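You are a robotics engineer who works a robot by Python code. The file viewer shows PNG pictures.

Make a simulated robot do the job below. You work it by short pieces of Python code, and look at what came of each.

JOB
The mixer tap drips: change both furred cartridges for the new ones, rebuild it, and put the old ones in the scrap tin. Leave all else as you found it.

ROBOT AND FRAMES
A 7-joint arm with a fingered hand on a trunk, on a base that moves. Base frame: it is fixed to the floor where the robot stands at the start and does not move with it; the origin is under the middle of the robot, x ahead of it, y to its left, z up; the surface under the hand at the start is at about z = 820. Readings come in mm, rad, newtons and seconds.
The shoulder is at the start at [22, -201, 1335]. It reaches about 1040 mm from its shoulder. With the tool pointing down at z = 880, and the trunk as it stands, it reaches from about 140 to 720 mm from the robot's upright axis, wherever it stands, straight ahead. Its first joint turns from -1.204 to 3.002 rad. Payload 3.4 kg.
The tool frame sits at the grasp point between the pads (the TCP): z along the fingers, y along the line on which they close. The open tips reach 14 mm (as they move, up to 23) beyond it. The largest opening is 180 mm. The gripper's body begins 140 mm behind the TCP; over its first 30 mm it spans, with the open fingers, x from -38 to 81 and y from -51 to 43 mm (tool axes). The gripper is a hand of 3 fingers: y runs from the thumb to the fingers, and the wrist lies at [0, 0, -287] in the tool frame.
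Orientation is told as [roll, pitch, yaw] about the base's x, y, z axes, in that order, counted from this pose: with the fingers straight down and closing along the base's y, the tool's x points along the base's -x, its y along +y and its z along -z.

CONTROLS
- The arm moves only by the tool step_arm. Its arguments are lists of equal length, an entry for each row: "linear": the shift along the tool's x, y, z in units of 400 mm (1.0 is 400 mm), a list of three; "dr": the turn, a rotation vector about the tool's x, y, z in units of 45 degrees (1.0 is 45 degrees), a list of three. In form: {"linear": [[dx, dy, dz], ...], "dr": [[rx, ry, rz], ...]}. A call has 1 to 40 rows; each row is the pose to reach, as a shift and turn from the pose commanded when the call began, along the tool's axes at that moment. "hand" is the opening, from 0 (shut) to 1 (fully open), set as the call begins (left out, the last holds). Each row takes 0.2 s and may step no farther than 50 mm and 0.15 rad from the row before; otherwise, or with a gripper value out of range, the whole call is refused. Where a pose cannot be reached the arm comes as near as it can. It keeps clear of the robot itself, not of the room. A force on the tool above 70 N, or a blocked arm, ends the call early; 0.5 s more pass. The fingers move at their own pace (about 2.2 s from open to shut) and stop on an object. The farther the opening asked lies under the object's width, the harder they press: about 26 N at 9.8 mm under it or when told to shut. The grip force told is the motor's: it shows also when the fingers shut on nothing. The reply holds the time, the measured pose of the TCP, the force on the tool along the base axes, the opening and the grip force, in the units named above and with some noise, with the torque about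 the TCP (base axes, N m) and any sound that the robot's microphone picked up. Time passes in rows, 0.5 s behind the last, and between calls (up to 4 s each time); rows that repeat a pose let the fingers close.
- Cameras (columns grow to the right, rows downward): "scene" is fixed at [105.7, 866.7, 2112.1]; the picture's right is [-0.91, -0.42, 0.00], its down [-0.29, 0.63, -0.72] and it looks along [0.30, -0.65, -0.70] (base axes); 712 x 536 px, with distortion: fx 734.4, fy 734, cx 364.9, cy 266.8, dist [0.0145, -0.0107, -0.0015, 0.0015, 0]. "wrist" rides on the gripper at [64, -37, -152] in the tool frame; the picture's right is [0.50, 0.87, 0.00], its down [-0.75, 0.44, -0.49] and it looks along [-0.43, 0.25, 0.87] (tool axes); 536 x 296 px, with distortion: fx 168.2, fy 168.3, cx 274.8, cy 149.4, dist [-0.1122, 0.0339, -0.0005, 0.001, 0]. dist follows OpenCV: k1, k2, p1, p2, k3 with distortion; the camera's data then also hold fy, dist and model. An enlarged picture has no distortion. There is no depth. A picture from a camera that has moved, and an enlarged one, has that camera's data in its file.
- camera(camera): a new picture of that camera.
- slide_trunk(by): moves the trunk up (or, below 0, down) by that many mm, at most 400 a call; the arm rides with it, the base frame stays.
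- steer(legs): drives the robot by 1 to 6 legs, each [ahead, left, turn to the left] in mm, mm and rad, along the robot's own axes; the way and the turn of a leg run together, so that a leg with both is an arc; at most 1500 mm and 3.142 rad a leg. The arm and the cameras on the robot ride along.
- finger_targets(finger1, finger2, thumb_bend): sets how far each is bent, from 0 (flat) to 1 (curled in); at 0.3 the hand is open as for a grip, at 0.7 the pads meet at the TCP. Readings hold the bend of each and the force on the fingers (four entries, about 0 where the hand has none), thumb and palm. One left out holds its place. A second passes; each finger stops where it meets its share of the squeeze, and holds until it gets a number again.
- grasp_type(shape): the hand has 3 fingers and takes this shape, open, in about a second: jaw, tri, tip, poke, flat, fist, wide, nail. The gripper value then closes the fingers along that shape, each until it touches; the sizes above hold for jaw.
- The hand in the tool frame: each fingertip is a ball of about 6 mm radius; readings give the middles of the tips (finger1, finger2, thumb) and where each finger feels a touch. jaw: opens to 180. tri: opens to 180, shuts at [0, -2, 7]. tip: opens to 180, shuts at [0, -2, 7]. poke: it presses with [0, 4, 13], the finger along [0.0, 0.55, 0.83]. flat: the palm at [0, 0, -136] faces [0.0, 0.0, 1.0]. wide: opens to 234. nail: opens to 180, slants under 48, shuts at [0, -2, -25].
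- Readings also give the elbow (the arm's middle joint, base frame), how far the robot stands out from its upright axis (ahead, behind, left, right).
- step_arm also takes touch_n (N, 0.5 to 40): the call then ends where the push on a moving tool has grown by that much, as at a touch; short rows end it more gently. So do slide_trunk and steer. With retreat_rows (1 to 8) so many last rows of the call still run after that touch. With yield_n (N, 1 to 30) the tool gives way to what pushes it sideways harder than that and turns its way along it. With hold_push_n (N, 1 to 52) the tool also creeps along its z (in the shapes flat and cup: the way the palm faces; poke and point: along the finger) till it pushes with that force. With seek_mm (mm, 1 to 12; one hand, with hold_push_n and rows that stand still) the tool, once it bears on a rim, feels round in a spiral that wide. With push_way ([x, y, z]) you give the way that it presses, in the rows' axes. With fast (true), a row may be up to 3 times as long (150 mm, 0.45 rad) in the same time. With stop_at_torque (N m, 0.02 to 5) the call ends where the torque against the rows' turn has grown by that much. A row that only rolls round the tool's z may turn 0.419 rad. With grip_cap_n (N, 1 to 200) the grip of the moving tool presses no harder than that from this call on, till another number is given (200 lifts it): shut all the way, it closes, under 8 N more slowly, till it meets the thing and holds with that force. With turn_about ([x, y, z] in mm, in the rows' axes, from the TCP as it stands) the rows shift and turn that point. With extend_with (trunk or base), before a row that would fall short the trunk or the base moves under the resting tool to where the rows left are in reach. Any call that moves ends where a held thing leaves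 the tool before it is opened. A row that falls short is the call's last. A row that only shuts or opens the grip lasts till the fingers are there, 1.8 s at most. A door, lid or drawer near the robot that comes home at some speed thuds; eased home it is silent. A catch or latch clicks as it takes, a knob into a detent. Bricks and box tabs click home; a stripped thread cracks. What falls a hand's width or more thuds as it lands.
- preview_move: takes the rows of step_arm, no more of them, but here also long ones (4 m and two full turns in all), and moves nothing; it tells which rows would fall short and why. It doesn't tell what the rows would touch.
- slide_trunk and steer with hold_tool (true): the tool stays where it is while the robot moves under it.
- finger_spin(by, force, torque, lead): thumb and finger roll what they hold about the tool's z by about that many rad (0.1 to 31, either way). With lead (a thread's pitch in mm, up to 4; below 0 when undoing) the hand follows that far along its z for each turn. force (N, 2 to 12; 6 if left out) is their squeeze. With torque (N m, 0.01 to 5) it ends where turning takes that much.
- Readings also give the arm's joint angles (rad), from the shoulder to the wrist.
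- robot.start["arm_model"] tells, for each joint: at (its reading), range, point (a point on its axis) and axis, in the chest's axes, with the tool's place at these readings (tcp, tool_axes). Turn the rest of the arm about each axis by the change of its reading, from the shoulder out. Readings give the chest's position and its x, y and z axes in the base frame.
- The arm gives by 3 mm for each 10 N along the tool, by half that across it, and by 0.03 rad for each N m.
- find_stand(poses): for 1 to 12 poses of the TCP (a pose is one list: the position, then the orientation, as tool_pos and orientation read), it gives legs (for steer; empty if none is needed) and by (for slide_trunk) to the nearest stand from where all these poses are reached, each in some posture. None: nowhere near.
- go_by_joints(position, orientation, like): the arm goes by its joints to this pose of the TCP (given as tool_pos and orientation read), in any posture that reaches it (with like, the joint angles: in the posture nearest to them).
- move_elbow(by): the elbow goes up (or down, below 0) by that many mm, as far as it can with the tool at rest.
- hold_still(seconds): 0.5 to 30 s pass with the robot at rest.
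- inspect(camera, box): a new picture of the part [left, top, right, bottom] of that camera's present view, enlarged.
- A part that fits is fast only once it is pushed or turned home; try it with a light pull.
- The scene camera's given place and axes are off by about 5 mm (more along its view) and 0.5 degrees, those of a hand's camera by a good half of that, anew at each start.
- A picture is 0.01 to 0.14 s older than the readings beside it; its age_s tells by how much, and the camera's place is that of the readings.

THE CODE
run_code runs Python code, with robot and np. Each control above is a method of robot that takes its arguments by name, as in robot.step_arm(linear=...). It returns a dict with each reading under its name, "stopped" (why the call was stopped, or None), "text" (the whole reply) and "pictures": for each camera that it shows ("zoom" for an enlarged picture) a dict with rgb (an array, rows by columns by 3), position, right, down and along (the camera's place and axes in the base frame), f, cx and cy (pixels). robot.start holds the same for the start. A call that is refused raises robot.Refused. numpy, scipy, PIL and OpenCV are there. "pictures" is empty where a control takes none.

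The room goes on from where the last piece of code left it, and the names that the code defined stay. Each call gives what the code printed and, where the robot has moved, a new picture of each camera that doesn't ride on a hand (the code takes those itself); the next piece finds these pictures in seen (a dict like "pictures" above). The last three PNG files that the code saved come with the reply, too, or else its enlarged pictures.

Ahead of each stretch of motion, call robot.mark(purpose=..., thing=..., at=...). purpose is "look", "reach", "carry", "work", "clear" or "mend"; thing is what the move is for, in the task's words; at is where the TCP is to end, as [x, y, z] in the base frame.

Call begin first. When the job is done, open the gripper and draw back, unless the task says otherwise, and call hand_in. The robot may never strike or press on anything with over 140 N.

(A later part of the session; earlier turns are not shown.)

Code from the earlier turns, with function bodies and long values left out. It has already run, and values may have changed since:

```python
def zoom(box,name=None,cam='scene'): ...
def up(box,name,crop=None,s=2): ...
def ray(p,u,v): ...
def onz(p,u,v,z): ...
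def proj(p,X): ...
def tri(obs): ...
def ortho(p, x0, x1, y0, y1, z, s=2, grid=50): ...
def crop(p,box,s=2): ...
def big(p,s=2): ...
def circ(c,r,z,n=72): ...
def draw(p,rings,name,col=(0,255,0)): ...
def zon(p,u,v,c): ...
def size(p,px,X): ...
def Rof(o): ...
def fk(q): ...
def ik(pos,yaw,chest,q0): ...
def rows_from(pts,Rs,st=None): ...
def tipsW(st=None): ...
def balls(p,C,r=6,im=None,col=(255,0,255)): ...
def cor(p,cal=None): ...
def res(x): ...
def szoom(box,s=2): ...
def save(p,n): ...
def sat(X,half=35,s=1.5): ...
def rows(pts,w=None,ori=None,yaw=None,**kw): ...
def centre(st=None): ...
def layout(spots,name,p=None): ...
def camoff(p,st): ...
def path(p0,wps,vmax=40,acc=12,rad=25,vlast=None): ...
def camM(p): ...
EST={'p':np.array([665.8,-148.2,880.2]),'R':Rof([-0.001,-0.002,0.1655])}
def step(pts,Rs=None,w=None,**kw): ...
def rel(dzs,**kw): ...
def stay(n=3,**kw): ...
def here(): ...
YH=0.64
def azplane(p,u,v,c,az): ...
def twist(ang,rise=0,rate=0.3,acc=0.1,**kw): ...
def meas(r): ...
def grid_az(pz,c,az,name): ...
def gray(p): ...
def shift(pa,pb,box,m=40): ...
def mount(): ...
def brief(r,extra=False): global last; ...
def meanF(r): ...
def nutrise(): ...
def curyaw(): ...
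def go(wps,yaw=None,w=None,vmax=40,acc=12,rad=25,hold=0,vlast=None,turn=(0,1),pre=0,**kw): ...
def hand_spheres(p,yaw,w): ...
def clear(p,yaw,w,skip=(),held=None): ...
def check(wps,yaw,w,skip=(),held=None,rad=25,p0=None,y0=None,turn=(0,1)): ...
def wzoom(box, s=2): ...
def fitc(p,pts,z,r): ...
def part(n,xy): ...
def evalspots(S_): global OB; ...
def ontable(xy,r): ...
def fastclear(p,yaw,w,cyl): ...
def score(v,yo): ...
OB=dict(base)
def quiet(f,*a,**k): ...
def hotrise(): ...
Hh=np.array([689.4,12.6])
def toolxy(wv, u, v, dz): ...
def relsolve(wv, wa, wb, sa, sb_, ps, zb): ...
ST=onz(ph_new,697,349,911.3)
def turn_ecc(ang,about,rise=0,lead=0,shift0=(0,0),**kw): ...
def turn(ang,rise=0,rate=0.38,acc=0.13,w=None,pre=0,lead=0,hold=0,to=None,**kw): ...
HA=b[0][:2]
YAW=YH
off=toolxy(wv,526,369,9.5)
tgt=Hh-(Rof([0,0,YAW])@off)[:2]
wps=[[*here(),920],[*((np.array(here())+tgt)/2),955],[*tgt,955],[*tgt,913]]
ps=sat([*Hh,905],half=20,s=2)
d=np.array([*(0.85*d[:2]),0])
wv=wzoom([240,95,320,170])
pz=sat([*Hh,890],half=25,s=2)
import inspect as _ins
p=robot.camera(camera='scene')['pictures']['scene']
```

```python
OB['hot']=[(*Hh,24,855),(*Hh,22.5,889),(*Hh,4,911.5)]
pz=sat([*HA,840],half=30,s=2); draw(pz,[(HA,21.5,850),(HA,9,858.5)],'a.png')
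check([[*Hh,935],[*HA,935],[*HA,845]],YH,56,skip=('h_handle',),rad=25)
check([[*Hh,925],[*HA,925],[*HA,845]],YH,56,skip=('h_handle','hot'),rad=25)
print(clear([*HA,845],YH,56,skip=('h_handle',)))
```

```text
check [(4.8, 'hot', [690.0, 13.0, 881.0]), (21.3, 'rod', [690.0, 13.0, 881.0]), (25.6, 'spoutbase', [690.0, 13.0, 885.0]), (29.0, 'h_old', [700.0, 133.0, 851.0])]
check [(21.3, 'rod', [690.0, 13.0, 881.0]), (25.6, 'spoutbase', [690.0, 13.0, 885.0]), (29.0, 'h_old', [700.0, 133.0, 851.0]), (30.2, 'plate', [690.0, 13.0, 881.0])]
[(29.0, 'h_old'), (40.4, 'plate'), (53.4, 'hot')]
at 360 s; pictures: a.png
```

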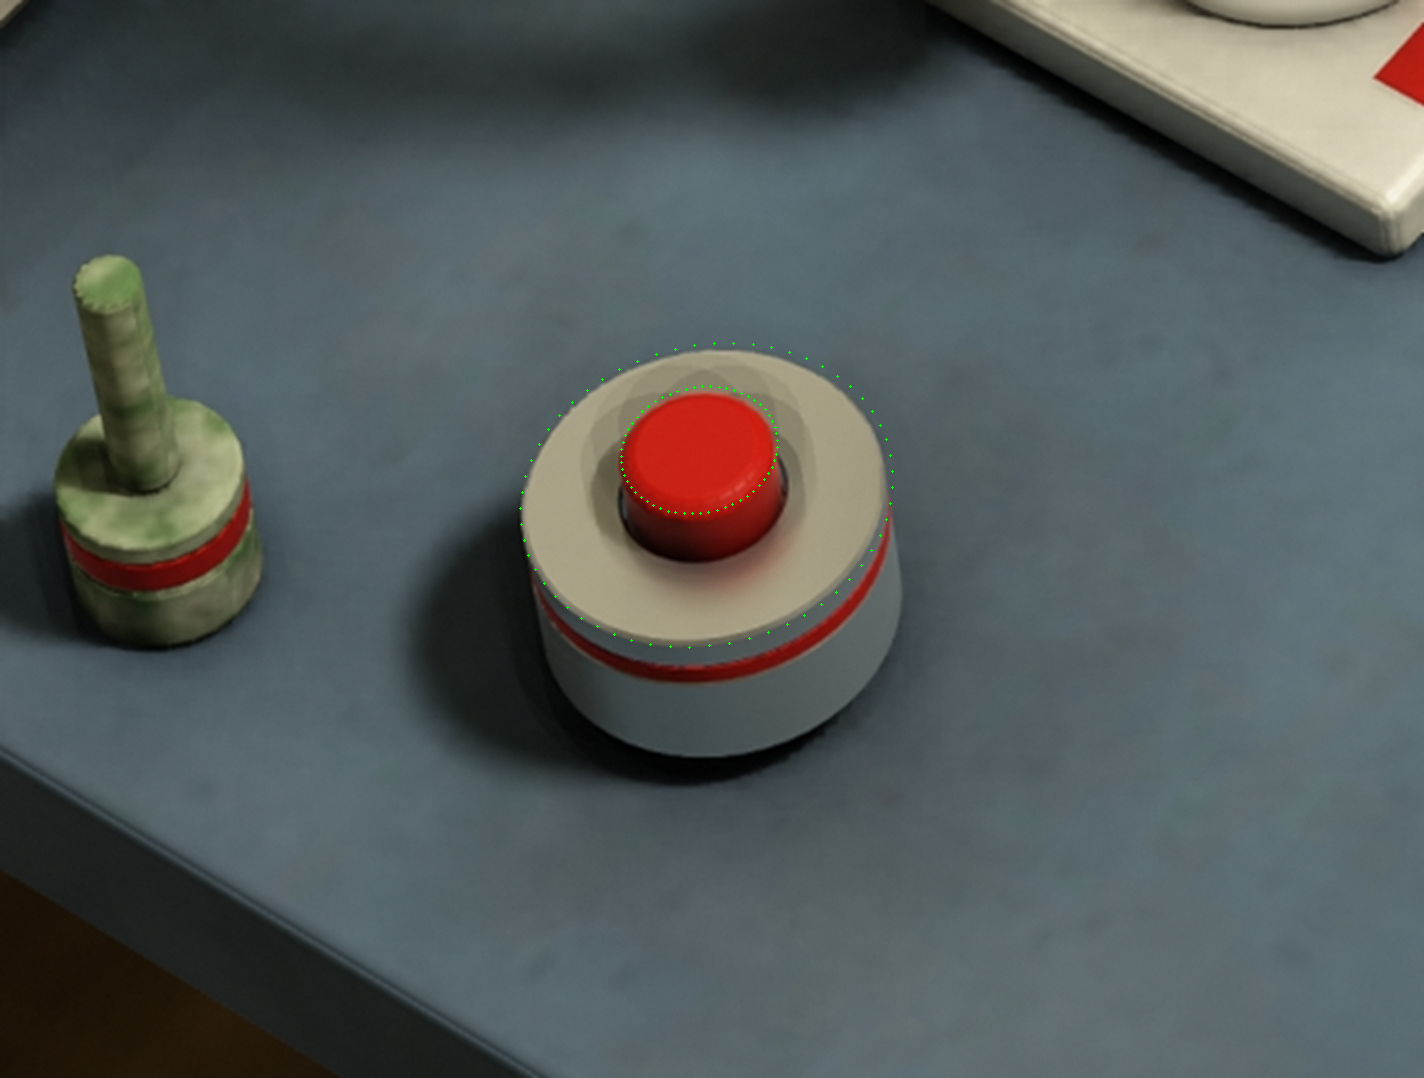

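```python
robot.mark(purpose='clear',thing='hot shroud',at=[689.6,12.6,879])
stay(2,w=56)
check([[*Hh,938],[*HA,938],[*HA,844.5]],YH,56,skip=('h_handle',),rad=[18,40])
robot.mark(purpose='reach',thing='hot handle',at=[*HA,844.5])
r=go([[*here(),938],[*HA,938],[*HA,844.5]],rad=[18,40],vlast=(25,12))
wv=wzoom([240,95,320,170]); draw(wv,[(HA,21.5,850),(HA,9,858.5)],'b.png')
pz=sat([*HA,845],half=30,s=1.5); save(pz,'a.png')
```

```text
t 360.9 pos [689.8, 13.0, 879.2] ori [-0.006, -0.005, 0.641] | cam [688.55  11.74 878.67] F [1.0, 0.0, -0.8] T [-0.03, -0.03, 0.02] w 55.4 g 0.1
    mean force: [0.13, 0.07, 0.42]
    tips [[28.3, 16.9, 7.1], [-29.6, 17.5, 7.8], [-0.4, -34.3, 8.0]] ff [0.0, 0.1, 0.0, 0.0, 0.0, 0.0]
    est [689.5  12.5 879.1]
check [(4.9, 'hot', [689.0, 12.0, 881.0]), (21.1, 'rod', [689.0, 12.0, 881.0]), (25.5, 'spoutbase', [689.0, 12.0, 881.0]), (29.0, 'h_old', [700.0, 133.0, 851.0])]
t 364.2 pos [700.5, 131.9, 847.0] ori [-0.002, -0.002, 0.641] | cam [699.8 132.8 846.5] F [0.3, 0.2, -0.3] T [0.02, 0.0, 0.0] w 55.4 g 0.1
    tips [[29.3, 16.5, 6.8], [-29.6, 17.5, 7.8], [-0.4, -34.3, 8.0]] ff [0.0, 0.1, 0.0, 0.0, 0.0, 0.0]
    est [700.1 132.5 845.3]
at 364 s; pictures: scene, b.png, a.png
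```

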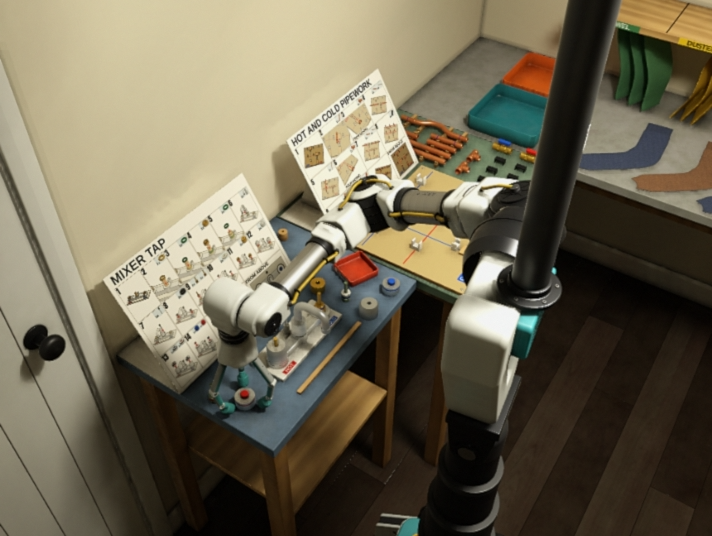

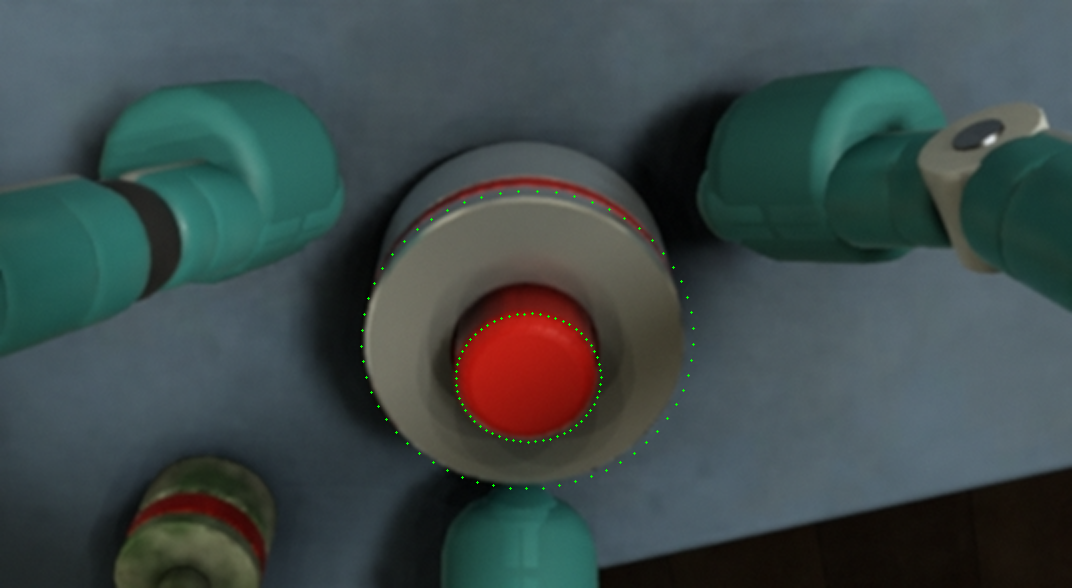

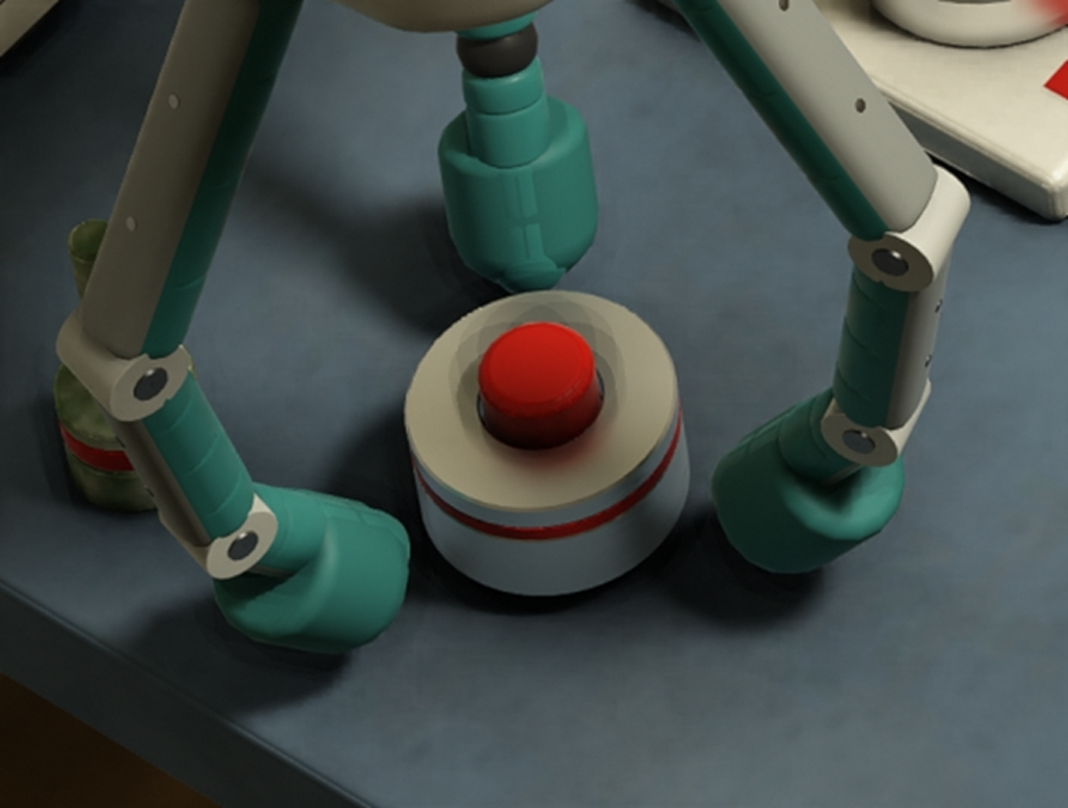

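```python
r=stay(3,w=0,grip_cap_n=24)
print(centre())
zg=EST['p'][2]; print('zg',zg)
wv0=wzoom([240,95,320,170]); save(wv0,'c.png')
if 36<r['width']<46:
    OB.pop('h_handle',None)
    robot.mark(purpose='carry',thing='hot handle',at=[*Hh,938.5])
    check([[*here(),948],[*ST[:2],948],[*ST[:2],938.5]],YH,42,held=(21.5,23),rad=[40,8])
    r=go([[*here(),948],[*ST[:2],948],[*ST[:2],938.5]],rad=[40,8],vmax=34,acc=10,hold=1)
    wv=wzoom([240,95,320,170]); save(wv,'b.png')
    ps=sat([*Hh,915],half=30,s=1.5); save(ps,'a.png')
```

```text
t 365.9 pos [700.5, 131.8, 846.7] ori [-0.004, -0.002, 0.641] | cam [699.78 132.56 846.32] F [0.2, 0.9, -0.2] T [-0.01, 0.02, 0.01] w 35.9 g 24.1
    mean force: [0.04, 0.01, 0.0]
    touch: [[18.1, 12.2, 6.3], [-19.2, 11.8, 7.7], [0.2, -16.3, 4.6]]
    tips [[19.5, 12.2, 6.8], [-22.1, 13.9, 6.7], [0.1, -19.5, 5.7]] ff [22.7, 23.4, 0.0, 0.1, 25.0, 0.0]
    est [700.1 132.4 845.7]
(array([699.86, 135.52]), 33.9, 840.3)
zg 845.715375
at 366 s; pictures: scene, c.png
```

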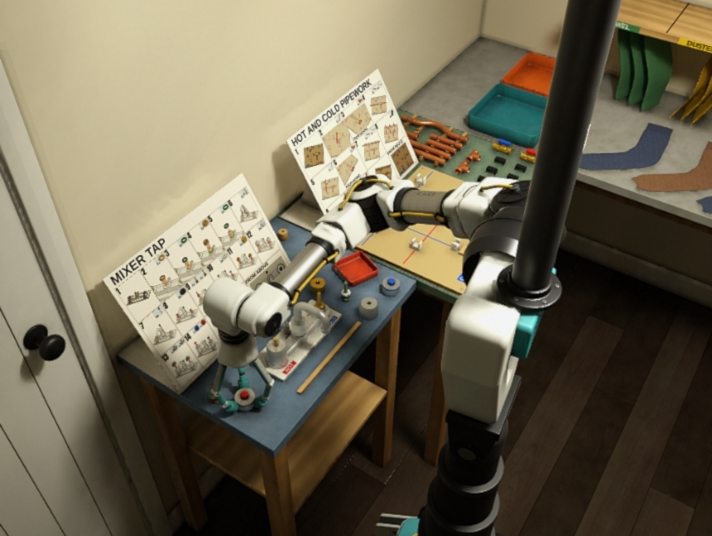

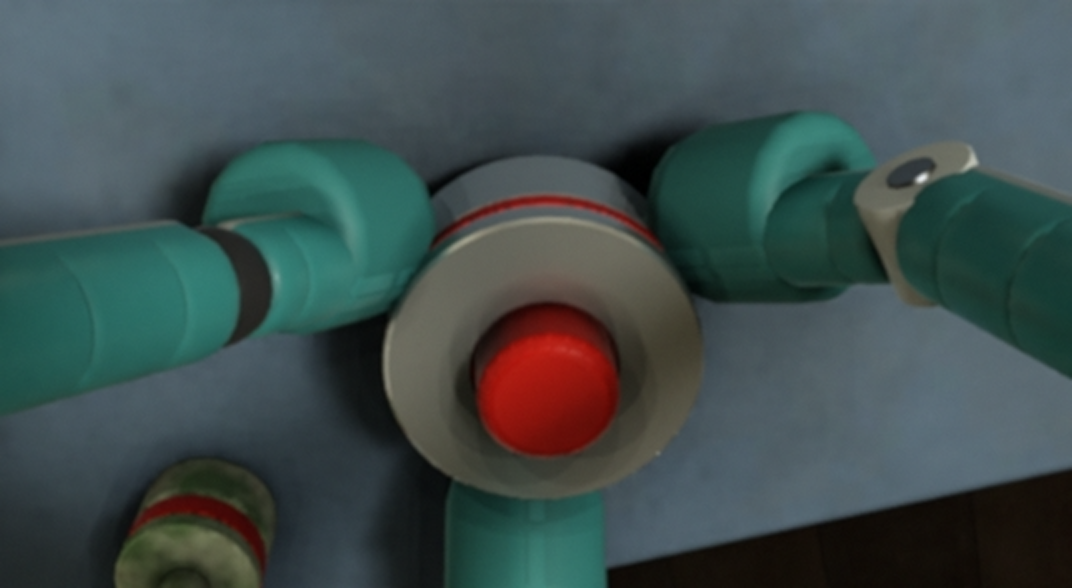

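```python
off=toolxy(wv0,548,394,858.5-wv0['tcp'][2]); off2=toolxy(wv0,543,357,850-wv0['tcp'][2]); print(off,off2)
ps0=sat([*HA,845],half=30,s=1.5); 
Xc=onz(wv0,548,394,858.5); print(Xc)
draw(ps0,[(Xc[:2],21,850),(Xc[:2],9,858.5)],'c.png')
offw=(Rof([0,0,YAW])@((off+off2)/2))[:2]; tgt=np.array(ST[:2])-offw; print('target',tgt)
OB.pop('h_handle',None)
robot.mark(purpose='carry',thing='hot handle',at=[*tgt,939.5])
check([[*here(),950],[*tgt,950],[*tgt,939.5]],YH,42,held=(21.5,24),rad=[40,8])
r=go([[*here(),950],[*tgt,950],[*tgt,939.5]],rad=[40,8],vmax=34,acc=10,hold=1)
wv=wzoom([240,95,320,170]); save(wv,'b.png')
ps=sat([*Hh,915],half=30,s=1.5); save(ps,'a.png')
```

```text
[ -0.650911     3.42001679 -12.3873125 ] [-0.09900529  2.60807221 -3.8873125 ]
[698.61220677 135.41988917 858.5       ]
target [691.27566098  10.0428932 ]
check [(9.1, 'hot', [691.0, 10.0, 940.0]), (29.0, 'h_old', [700.0, 132.0, 847.0]), (31.2, 'rod', [691.0, 10.0, 940.0]), (38.0, 'spout', [691.0, 10.0, 940.0])]
t 368.8 pos [692.4, 9.7, 939.1] ori [0.0, 0.003, 0.64] | cam [692.63   9.57 939.17] F [-0.6, 0.5, -0.8] T [-0.01, 0.02, -0.01] w 36.4 g 24.1
    touch: [[18.2, 11.9, 6.1], [-19.2, 12.0, 5.9], [0.1, -16.6, 5.8]]
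    tips [[19.5, 12.2, 6.8], [-21.9, 12.8, 6.7], [0.1, -19.5, 5.7]] ff [23.1, 24.4, 0.0, 0.1, 24.3, 0.0]
    est [691.7   9.9 939.4]
at 369 s; pictures: scene, c.png, b.png, a.png
```

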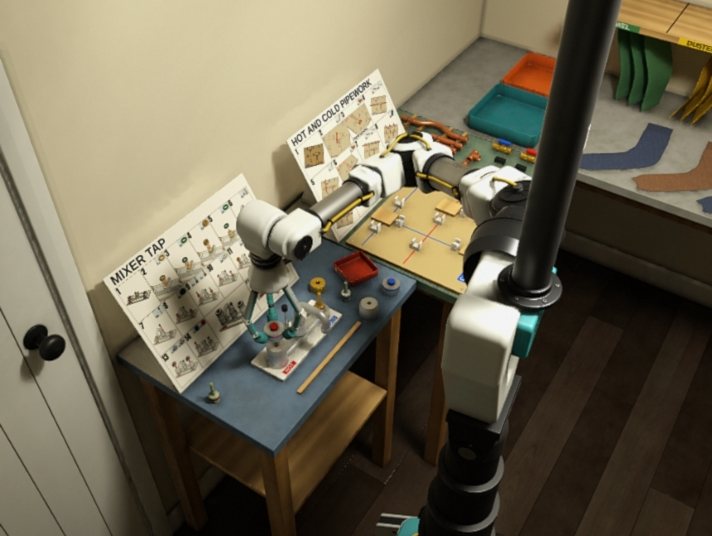

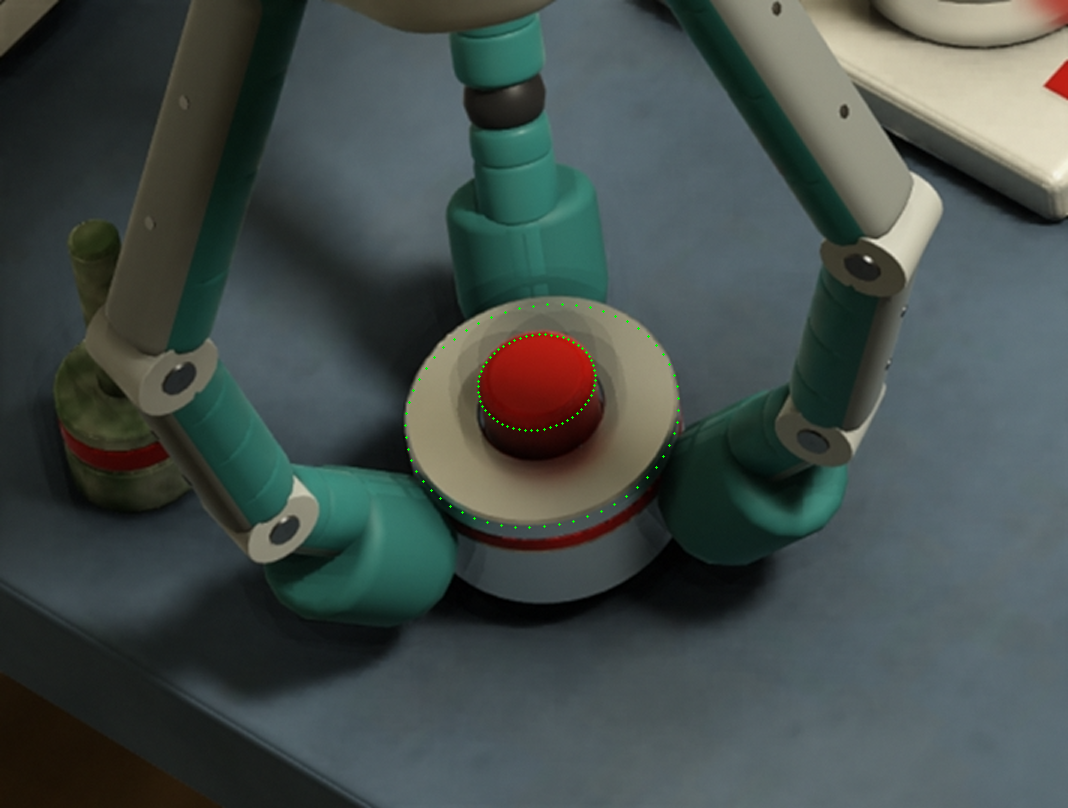

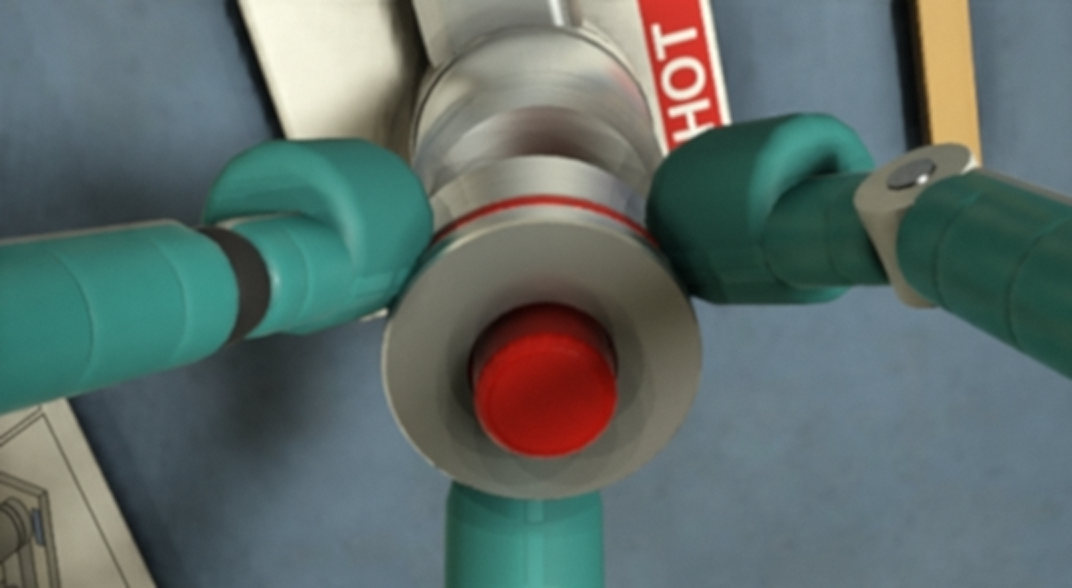

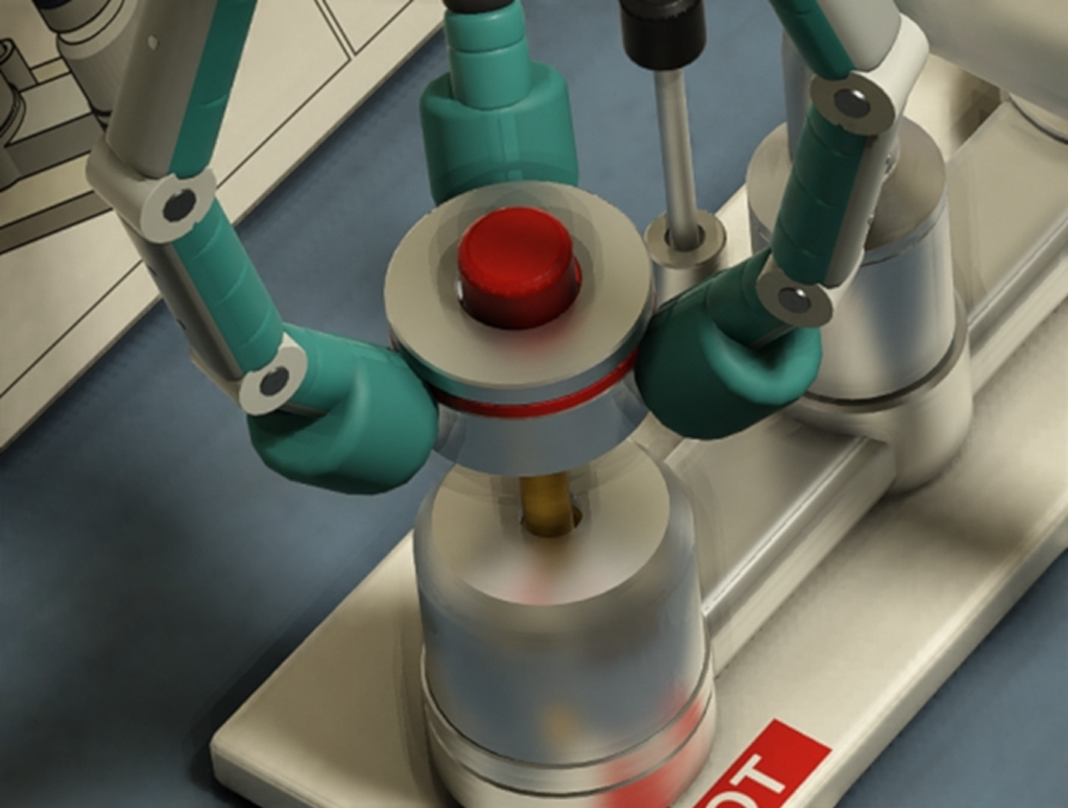

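```python
print(tri([(wv,545,396),(ps,516,250)]), tri([(wv,542,357),(ps,518.5,283.5)]))
zt=EST['p'][2]+(850-845.8)
print('scene on z',onz(ps,518.5,283.5,zt),onz(ps,516,250,zt+8.5))
print('wrist on z',onz(wv,542,357,zt),onz(wv,545,396,zt+8.5))
draw(ps,[(ST[:2],21,zt),(ST[:2],9,zt+8.5),(ST[:2],4,889),(Hh,18.7,888.7),(Hh,22,857)],'a.png')
draw(wv,[(ST[:2],21,zt),(ST[:2],9,zt+8.5),(Hh,18.7,888.7),(Hh,22.5,857),(Hh,24,853)],'b.png')
```

```text
(array([690.6,  12.7, 951.9]), [0.4, 0.4]) (array([690.8,  12. , 942.9]), [0.0, 0.0])
scene on z [690.55902373  12.46863131 943.57225   ] [690.07971392  12.80182951 952.07225   ]
wrist on z [690.70564931  11.6649053  943.57225   ] [691.0370509   12.79624486 952.07225   ]
at 369 s; pictures: a.png, b.png
```

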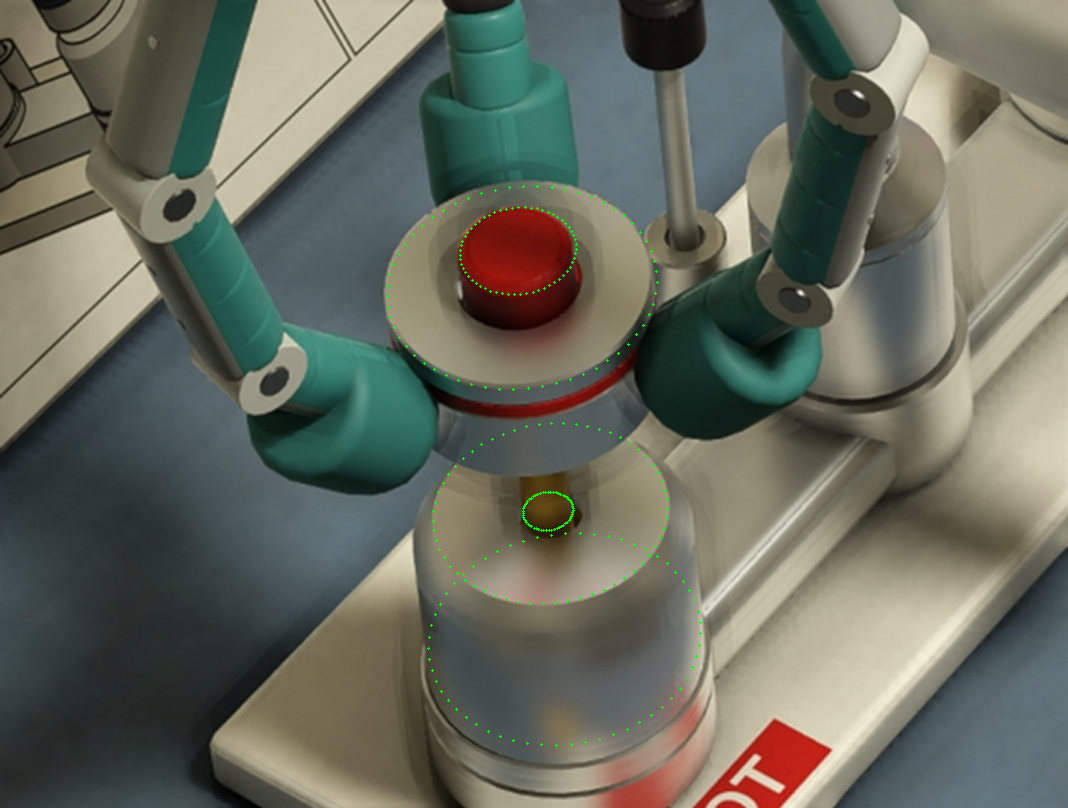

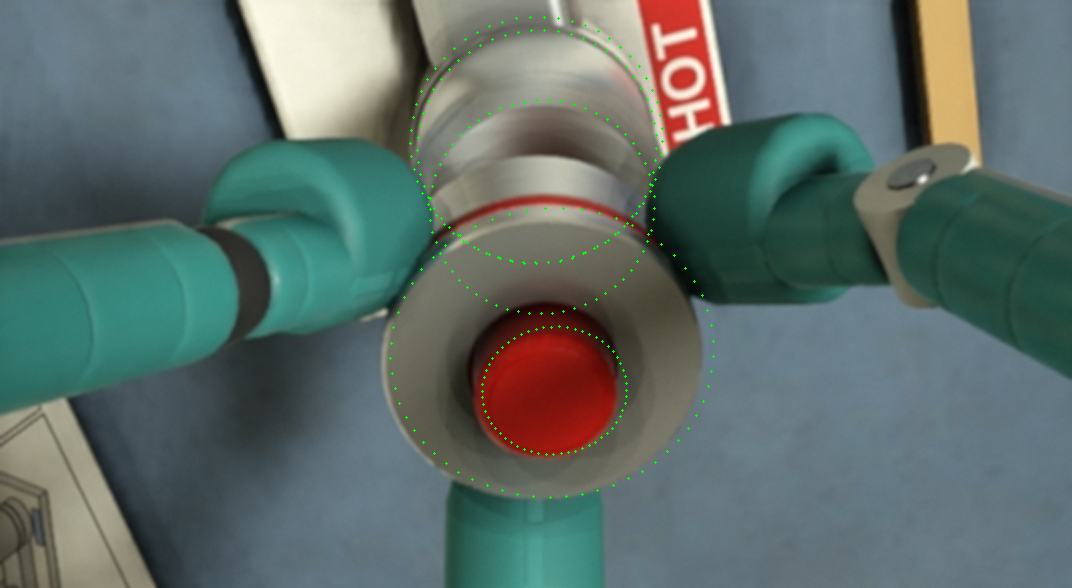

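```python
robot.mark(purpose='carry',thing='hot handle',at=[691.1,10.0,915.5])
d=np.array([-0.6,0.1,0])
r=rel([d+[0,0,-z] for z in (1.5,3,4.5,6,7.5,9,11,13,15,17,19,21,22.5,24)],touch_n=5)
wv=wzoom([240,95,320,170]); save(wv,'b.png')
ps=sat([*Hh,915],half=30,s=1.5); draw(ps,[(ST[:2],21,919),(ST[:2],9,927.5)],'a.png')
```

```text
t 372.2 pos [691.2, 10.8, 916.6] ori [0.0, 0.003, 0.64] | cam [691.84  10.32 915.34] F [-1.1, 1.2, 1.7] T [0.05, 0.03, 0.0] w 36.1 g 23.4
    touch: [[18.6, 11.2, 5.5], [-19.1, 12.1, 6.3], [0.5, -17.8, 5.2]]
    tips [[21.2, 11.7, 7.5], [-20.6, 13.2, 7.2], [0.1, -21.2, 4.9]] ff [23.2, 23.9, 0.1, 0.0, 22.7, 0.0]
    est [691.3  10.2 915.4]
at 372 s; pictures: scene, b.png, a.png
```

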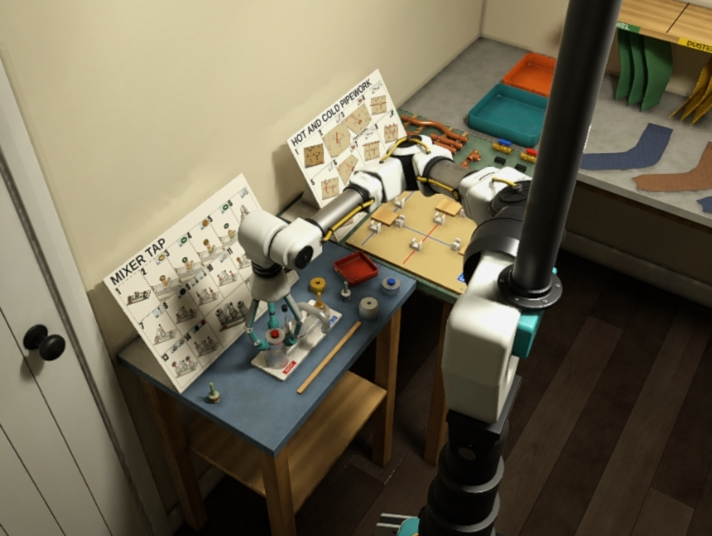

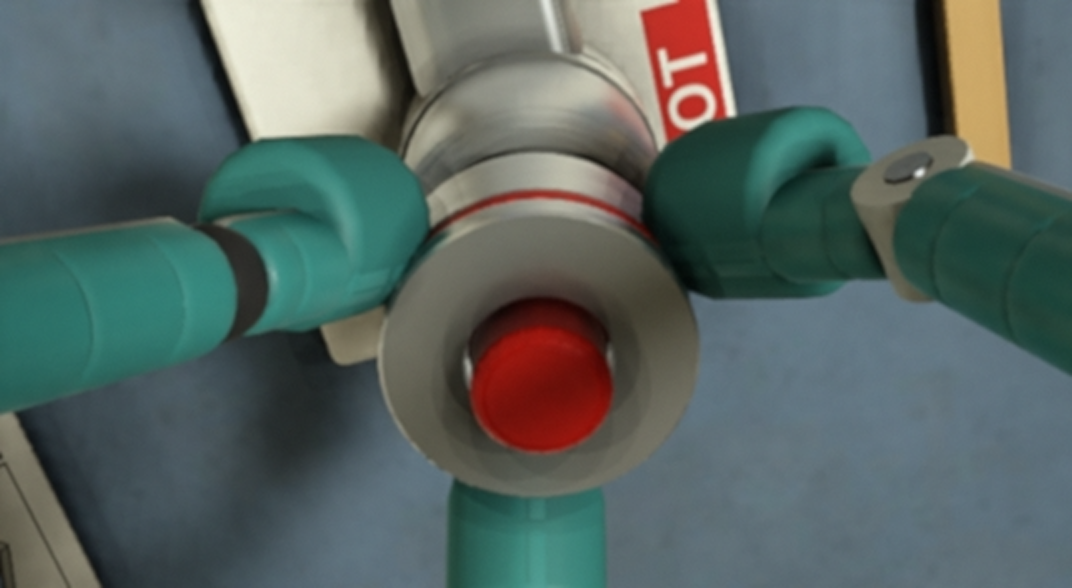

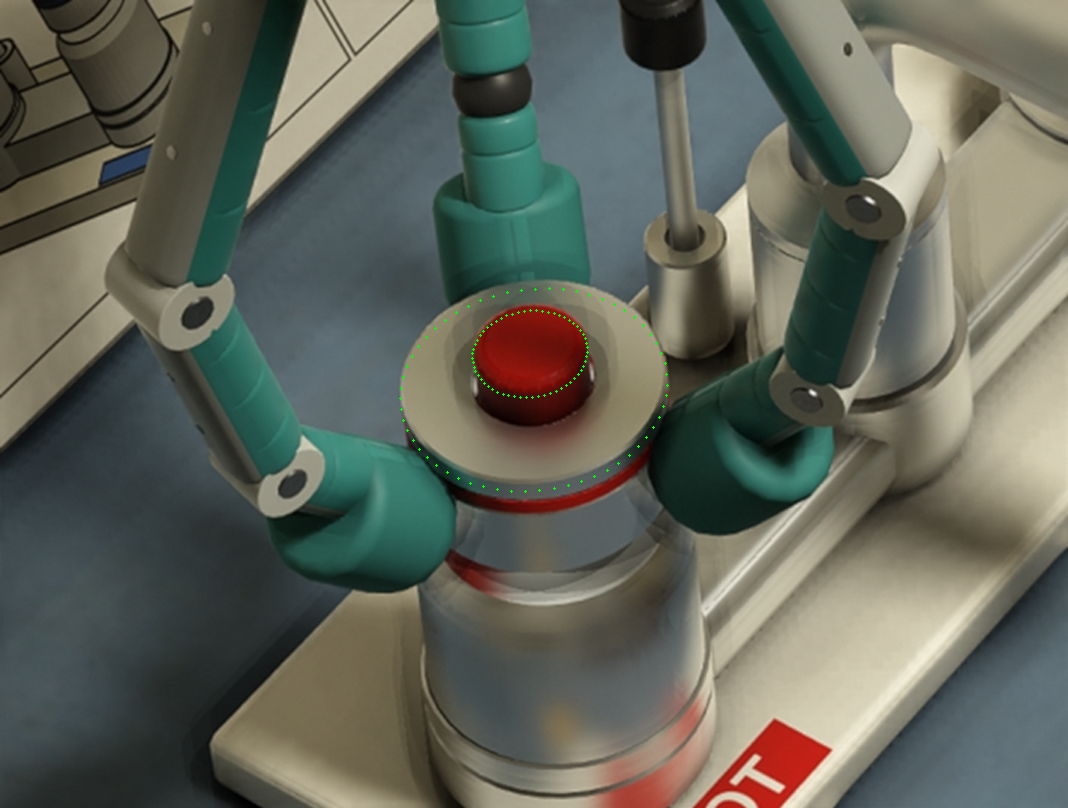

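```python
robot.mark(purpose='work',thing='hot handle',at=[691.3,10.2,913.5])
r=rel([-1,-2,-3,-4,-5,-6,-7,-8,-9,-9],touch_n=24)
print(r['text'][:700])
ps=sat([*Hh,915],half=30,s=1.5); draw(ps,[(ST[:2],21,919),(ST[:2],9,927.5)],'a.png')
wv=wzoom([240,95,320,170]); save(wv,'b.png')
```

```text
t 374.6 pos [689.9, 10.5, 914.4] ori [0.002, -0.002, 0.641] | cam [689.98  10.26 913.25] F [-1.1, -1.1, 15.0] T [0.01, 0.02, -0.02] w 36.0 g 23.9
    touch: [[18.6, 11.2, 5.9], [-18.7, 11.0, 6.9], [-0.4, -18.0, 6.0]]
    heard: snap
    tips [[19.8, 12.6, 6.3], [-21.0, 12.8, 5.8], [0.1, -21.2, 4.9]] ff [25.1, 25.5, 0.0, 0.1, 24.0, 0.0]
    est [690.8  10.3 907.4]
t: 374.6
tool_pos: [689.9, 10.5, 914.4]
orientation: [0.002, -0.002, 0.641]
ft_force: [-1.1, -1.1, 15.0]
torque: [0.01, 0.02, -0.02]
width: 36.0
grip_force: 23.9
shape: jaw
bend: [0.62, 0.62, 0.63]
finger forces: [25.1, 25.5, 0.0, 0.1, 24.0, 0.0]
fingertips: [[19.8, 12.6, 6.3], [-21.0, 12.8, 5.8], [0.1, -21.2, 4.9]]
touch: [[18.6, 11.2, 5.9], [-18.7, 11.0, 6.9], [-0.4, -18.0, 6.0]]
joint angles: [1.145, 0.719, -1.443, 2.098, 1.21, -1.593, -0.86]
elbow: [519.5, -313.7, 1206.9]
joints allow a turn about the tool's z of: [4.014, -2.094]
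trunk travel left (down, up): [-438.0, 105.0]
robot x, y, heading: [214.3, 121.8, -0.001]
stands out: [528.0, 289.0, 266.0, 506.0]
chest position: [216.2, 116.3
at 375 s; pictures: scene, a.png, b.png
```

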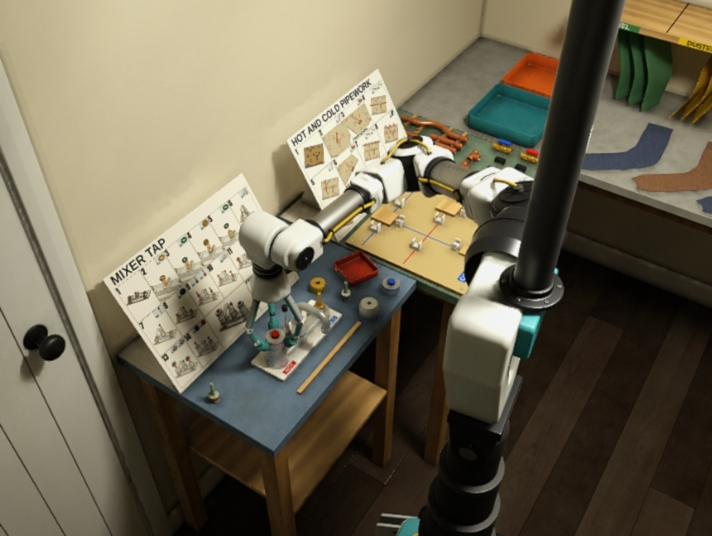

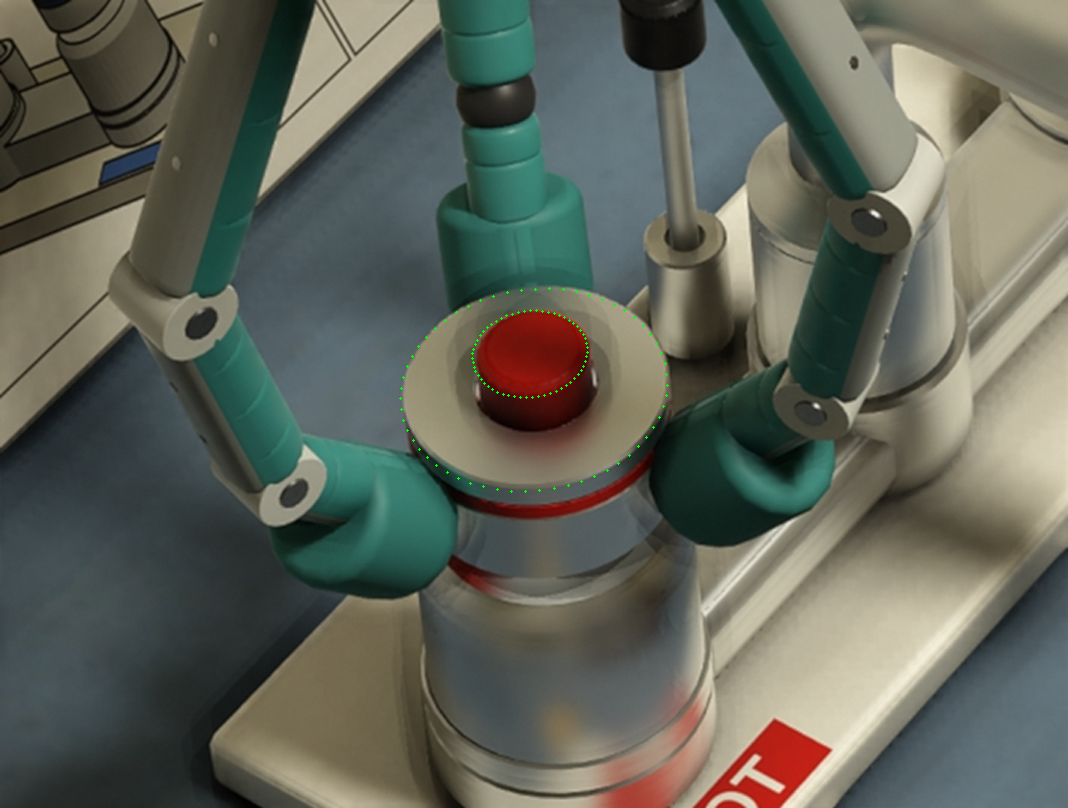

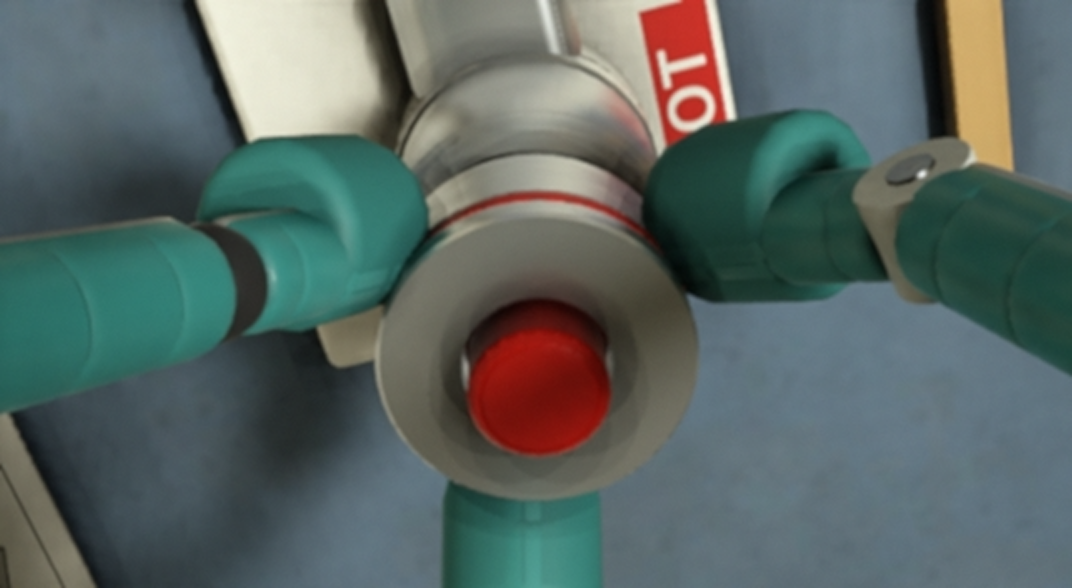

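```python
robot.mark(purpose='work',thing='hot handle',at=[690.5,10.3,915.5])
r=rel([3,6,8.5,10,10.5,10.5,10.5])
ps=sat([*Hh,915],half=30,s=1.5); draw(ps,[(ST[:2],21,919),(ST[:2],9,927.5)],'a.png')
# where the old cold cartridge with its washer stands
pz=sat([640,-230,850],half=25,s=2); draw(pz,[((640,-230),11.5,846),((640,-230),4,878)],'b.png')
```

```text
t 376.2 pos [689.6, 10.5, 914.9] ori [0.001, 0.002, 0.64] | cam [690.21  11.   914.81] F [-0.1, 2.1, -4.8] T [0.04, -0.03, -0.01] w 35.8 g 24.2
    mean force: [0.31, 1.96, -3.65]
    touch: [[17.9, 10.9, 6.5], [-18.3, 10.8, 5.9], [0.2, -18.0, 6.2]]
    tips [[19.8, 12.6, 6.3], [-21.0, 12.8, 5.8], [0.1, -21.2, 4.9]] ff [23.8, 26.4, 0.1, 0.0, 22.2, 0.0]
    est [690.5  10.3 917.4]
at 376 s; pictures: scene, a.png, b.png
```

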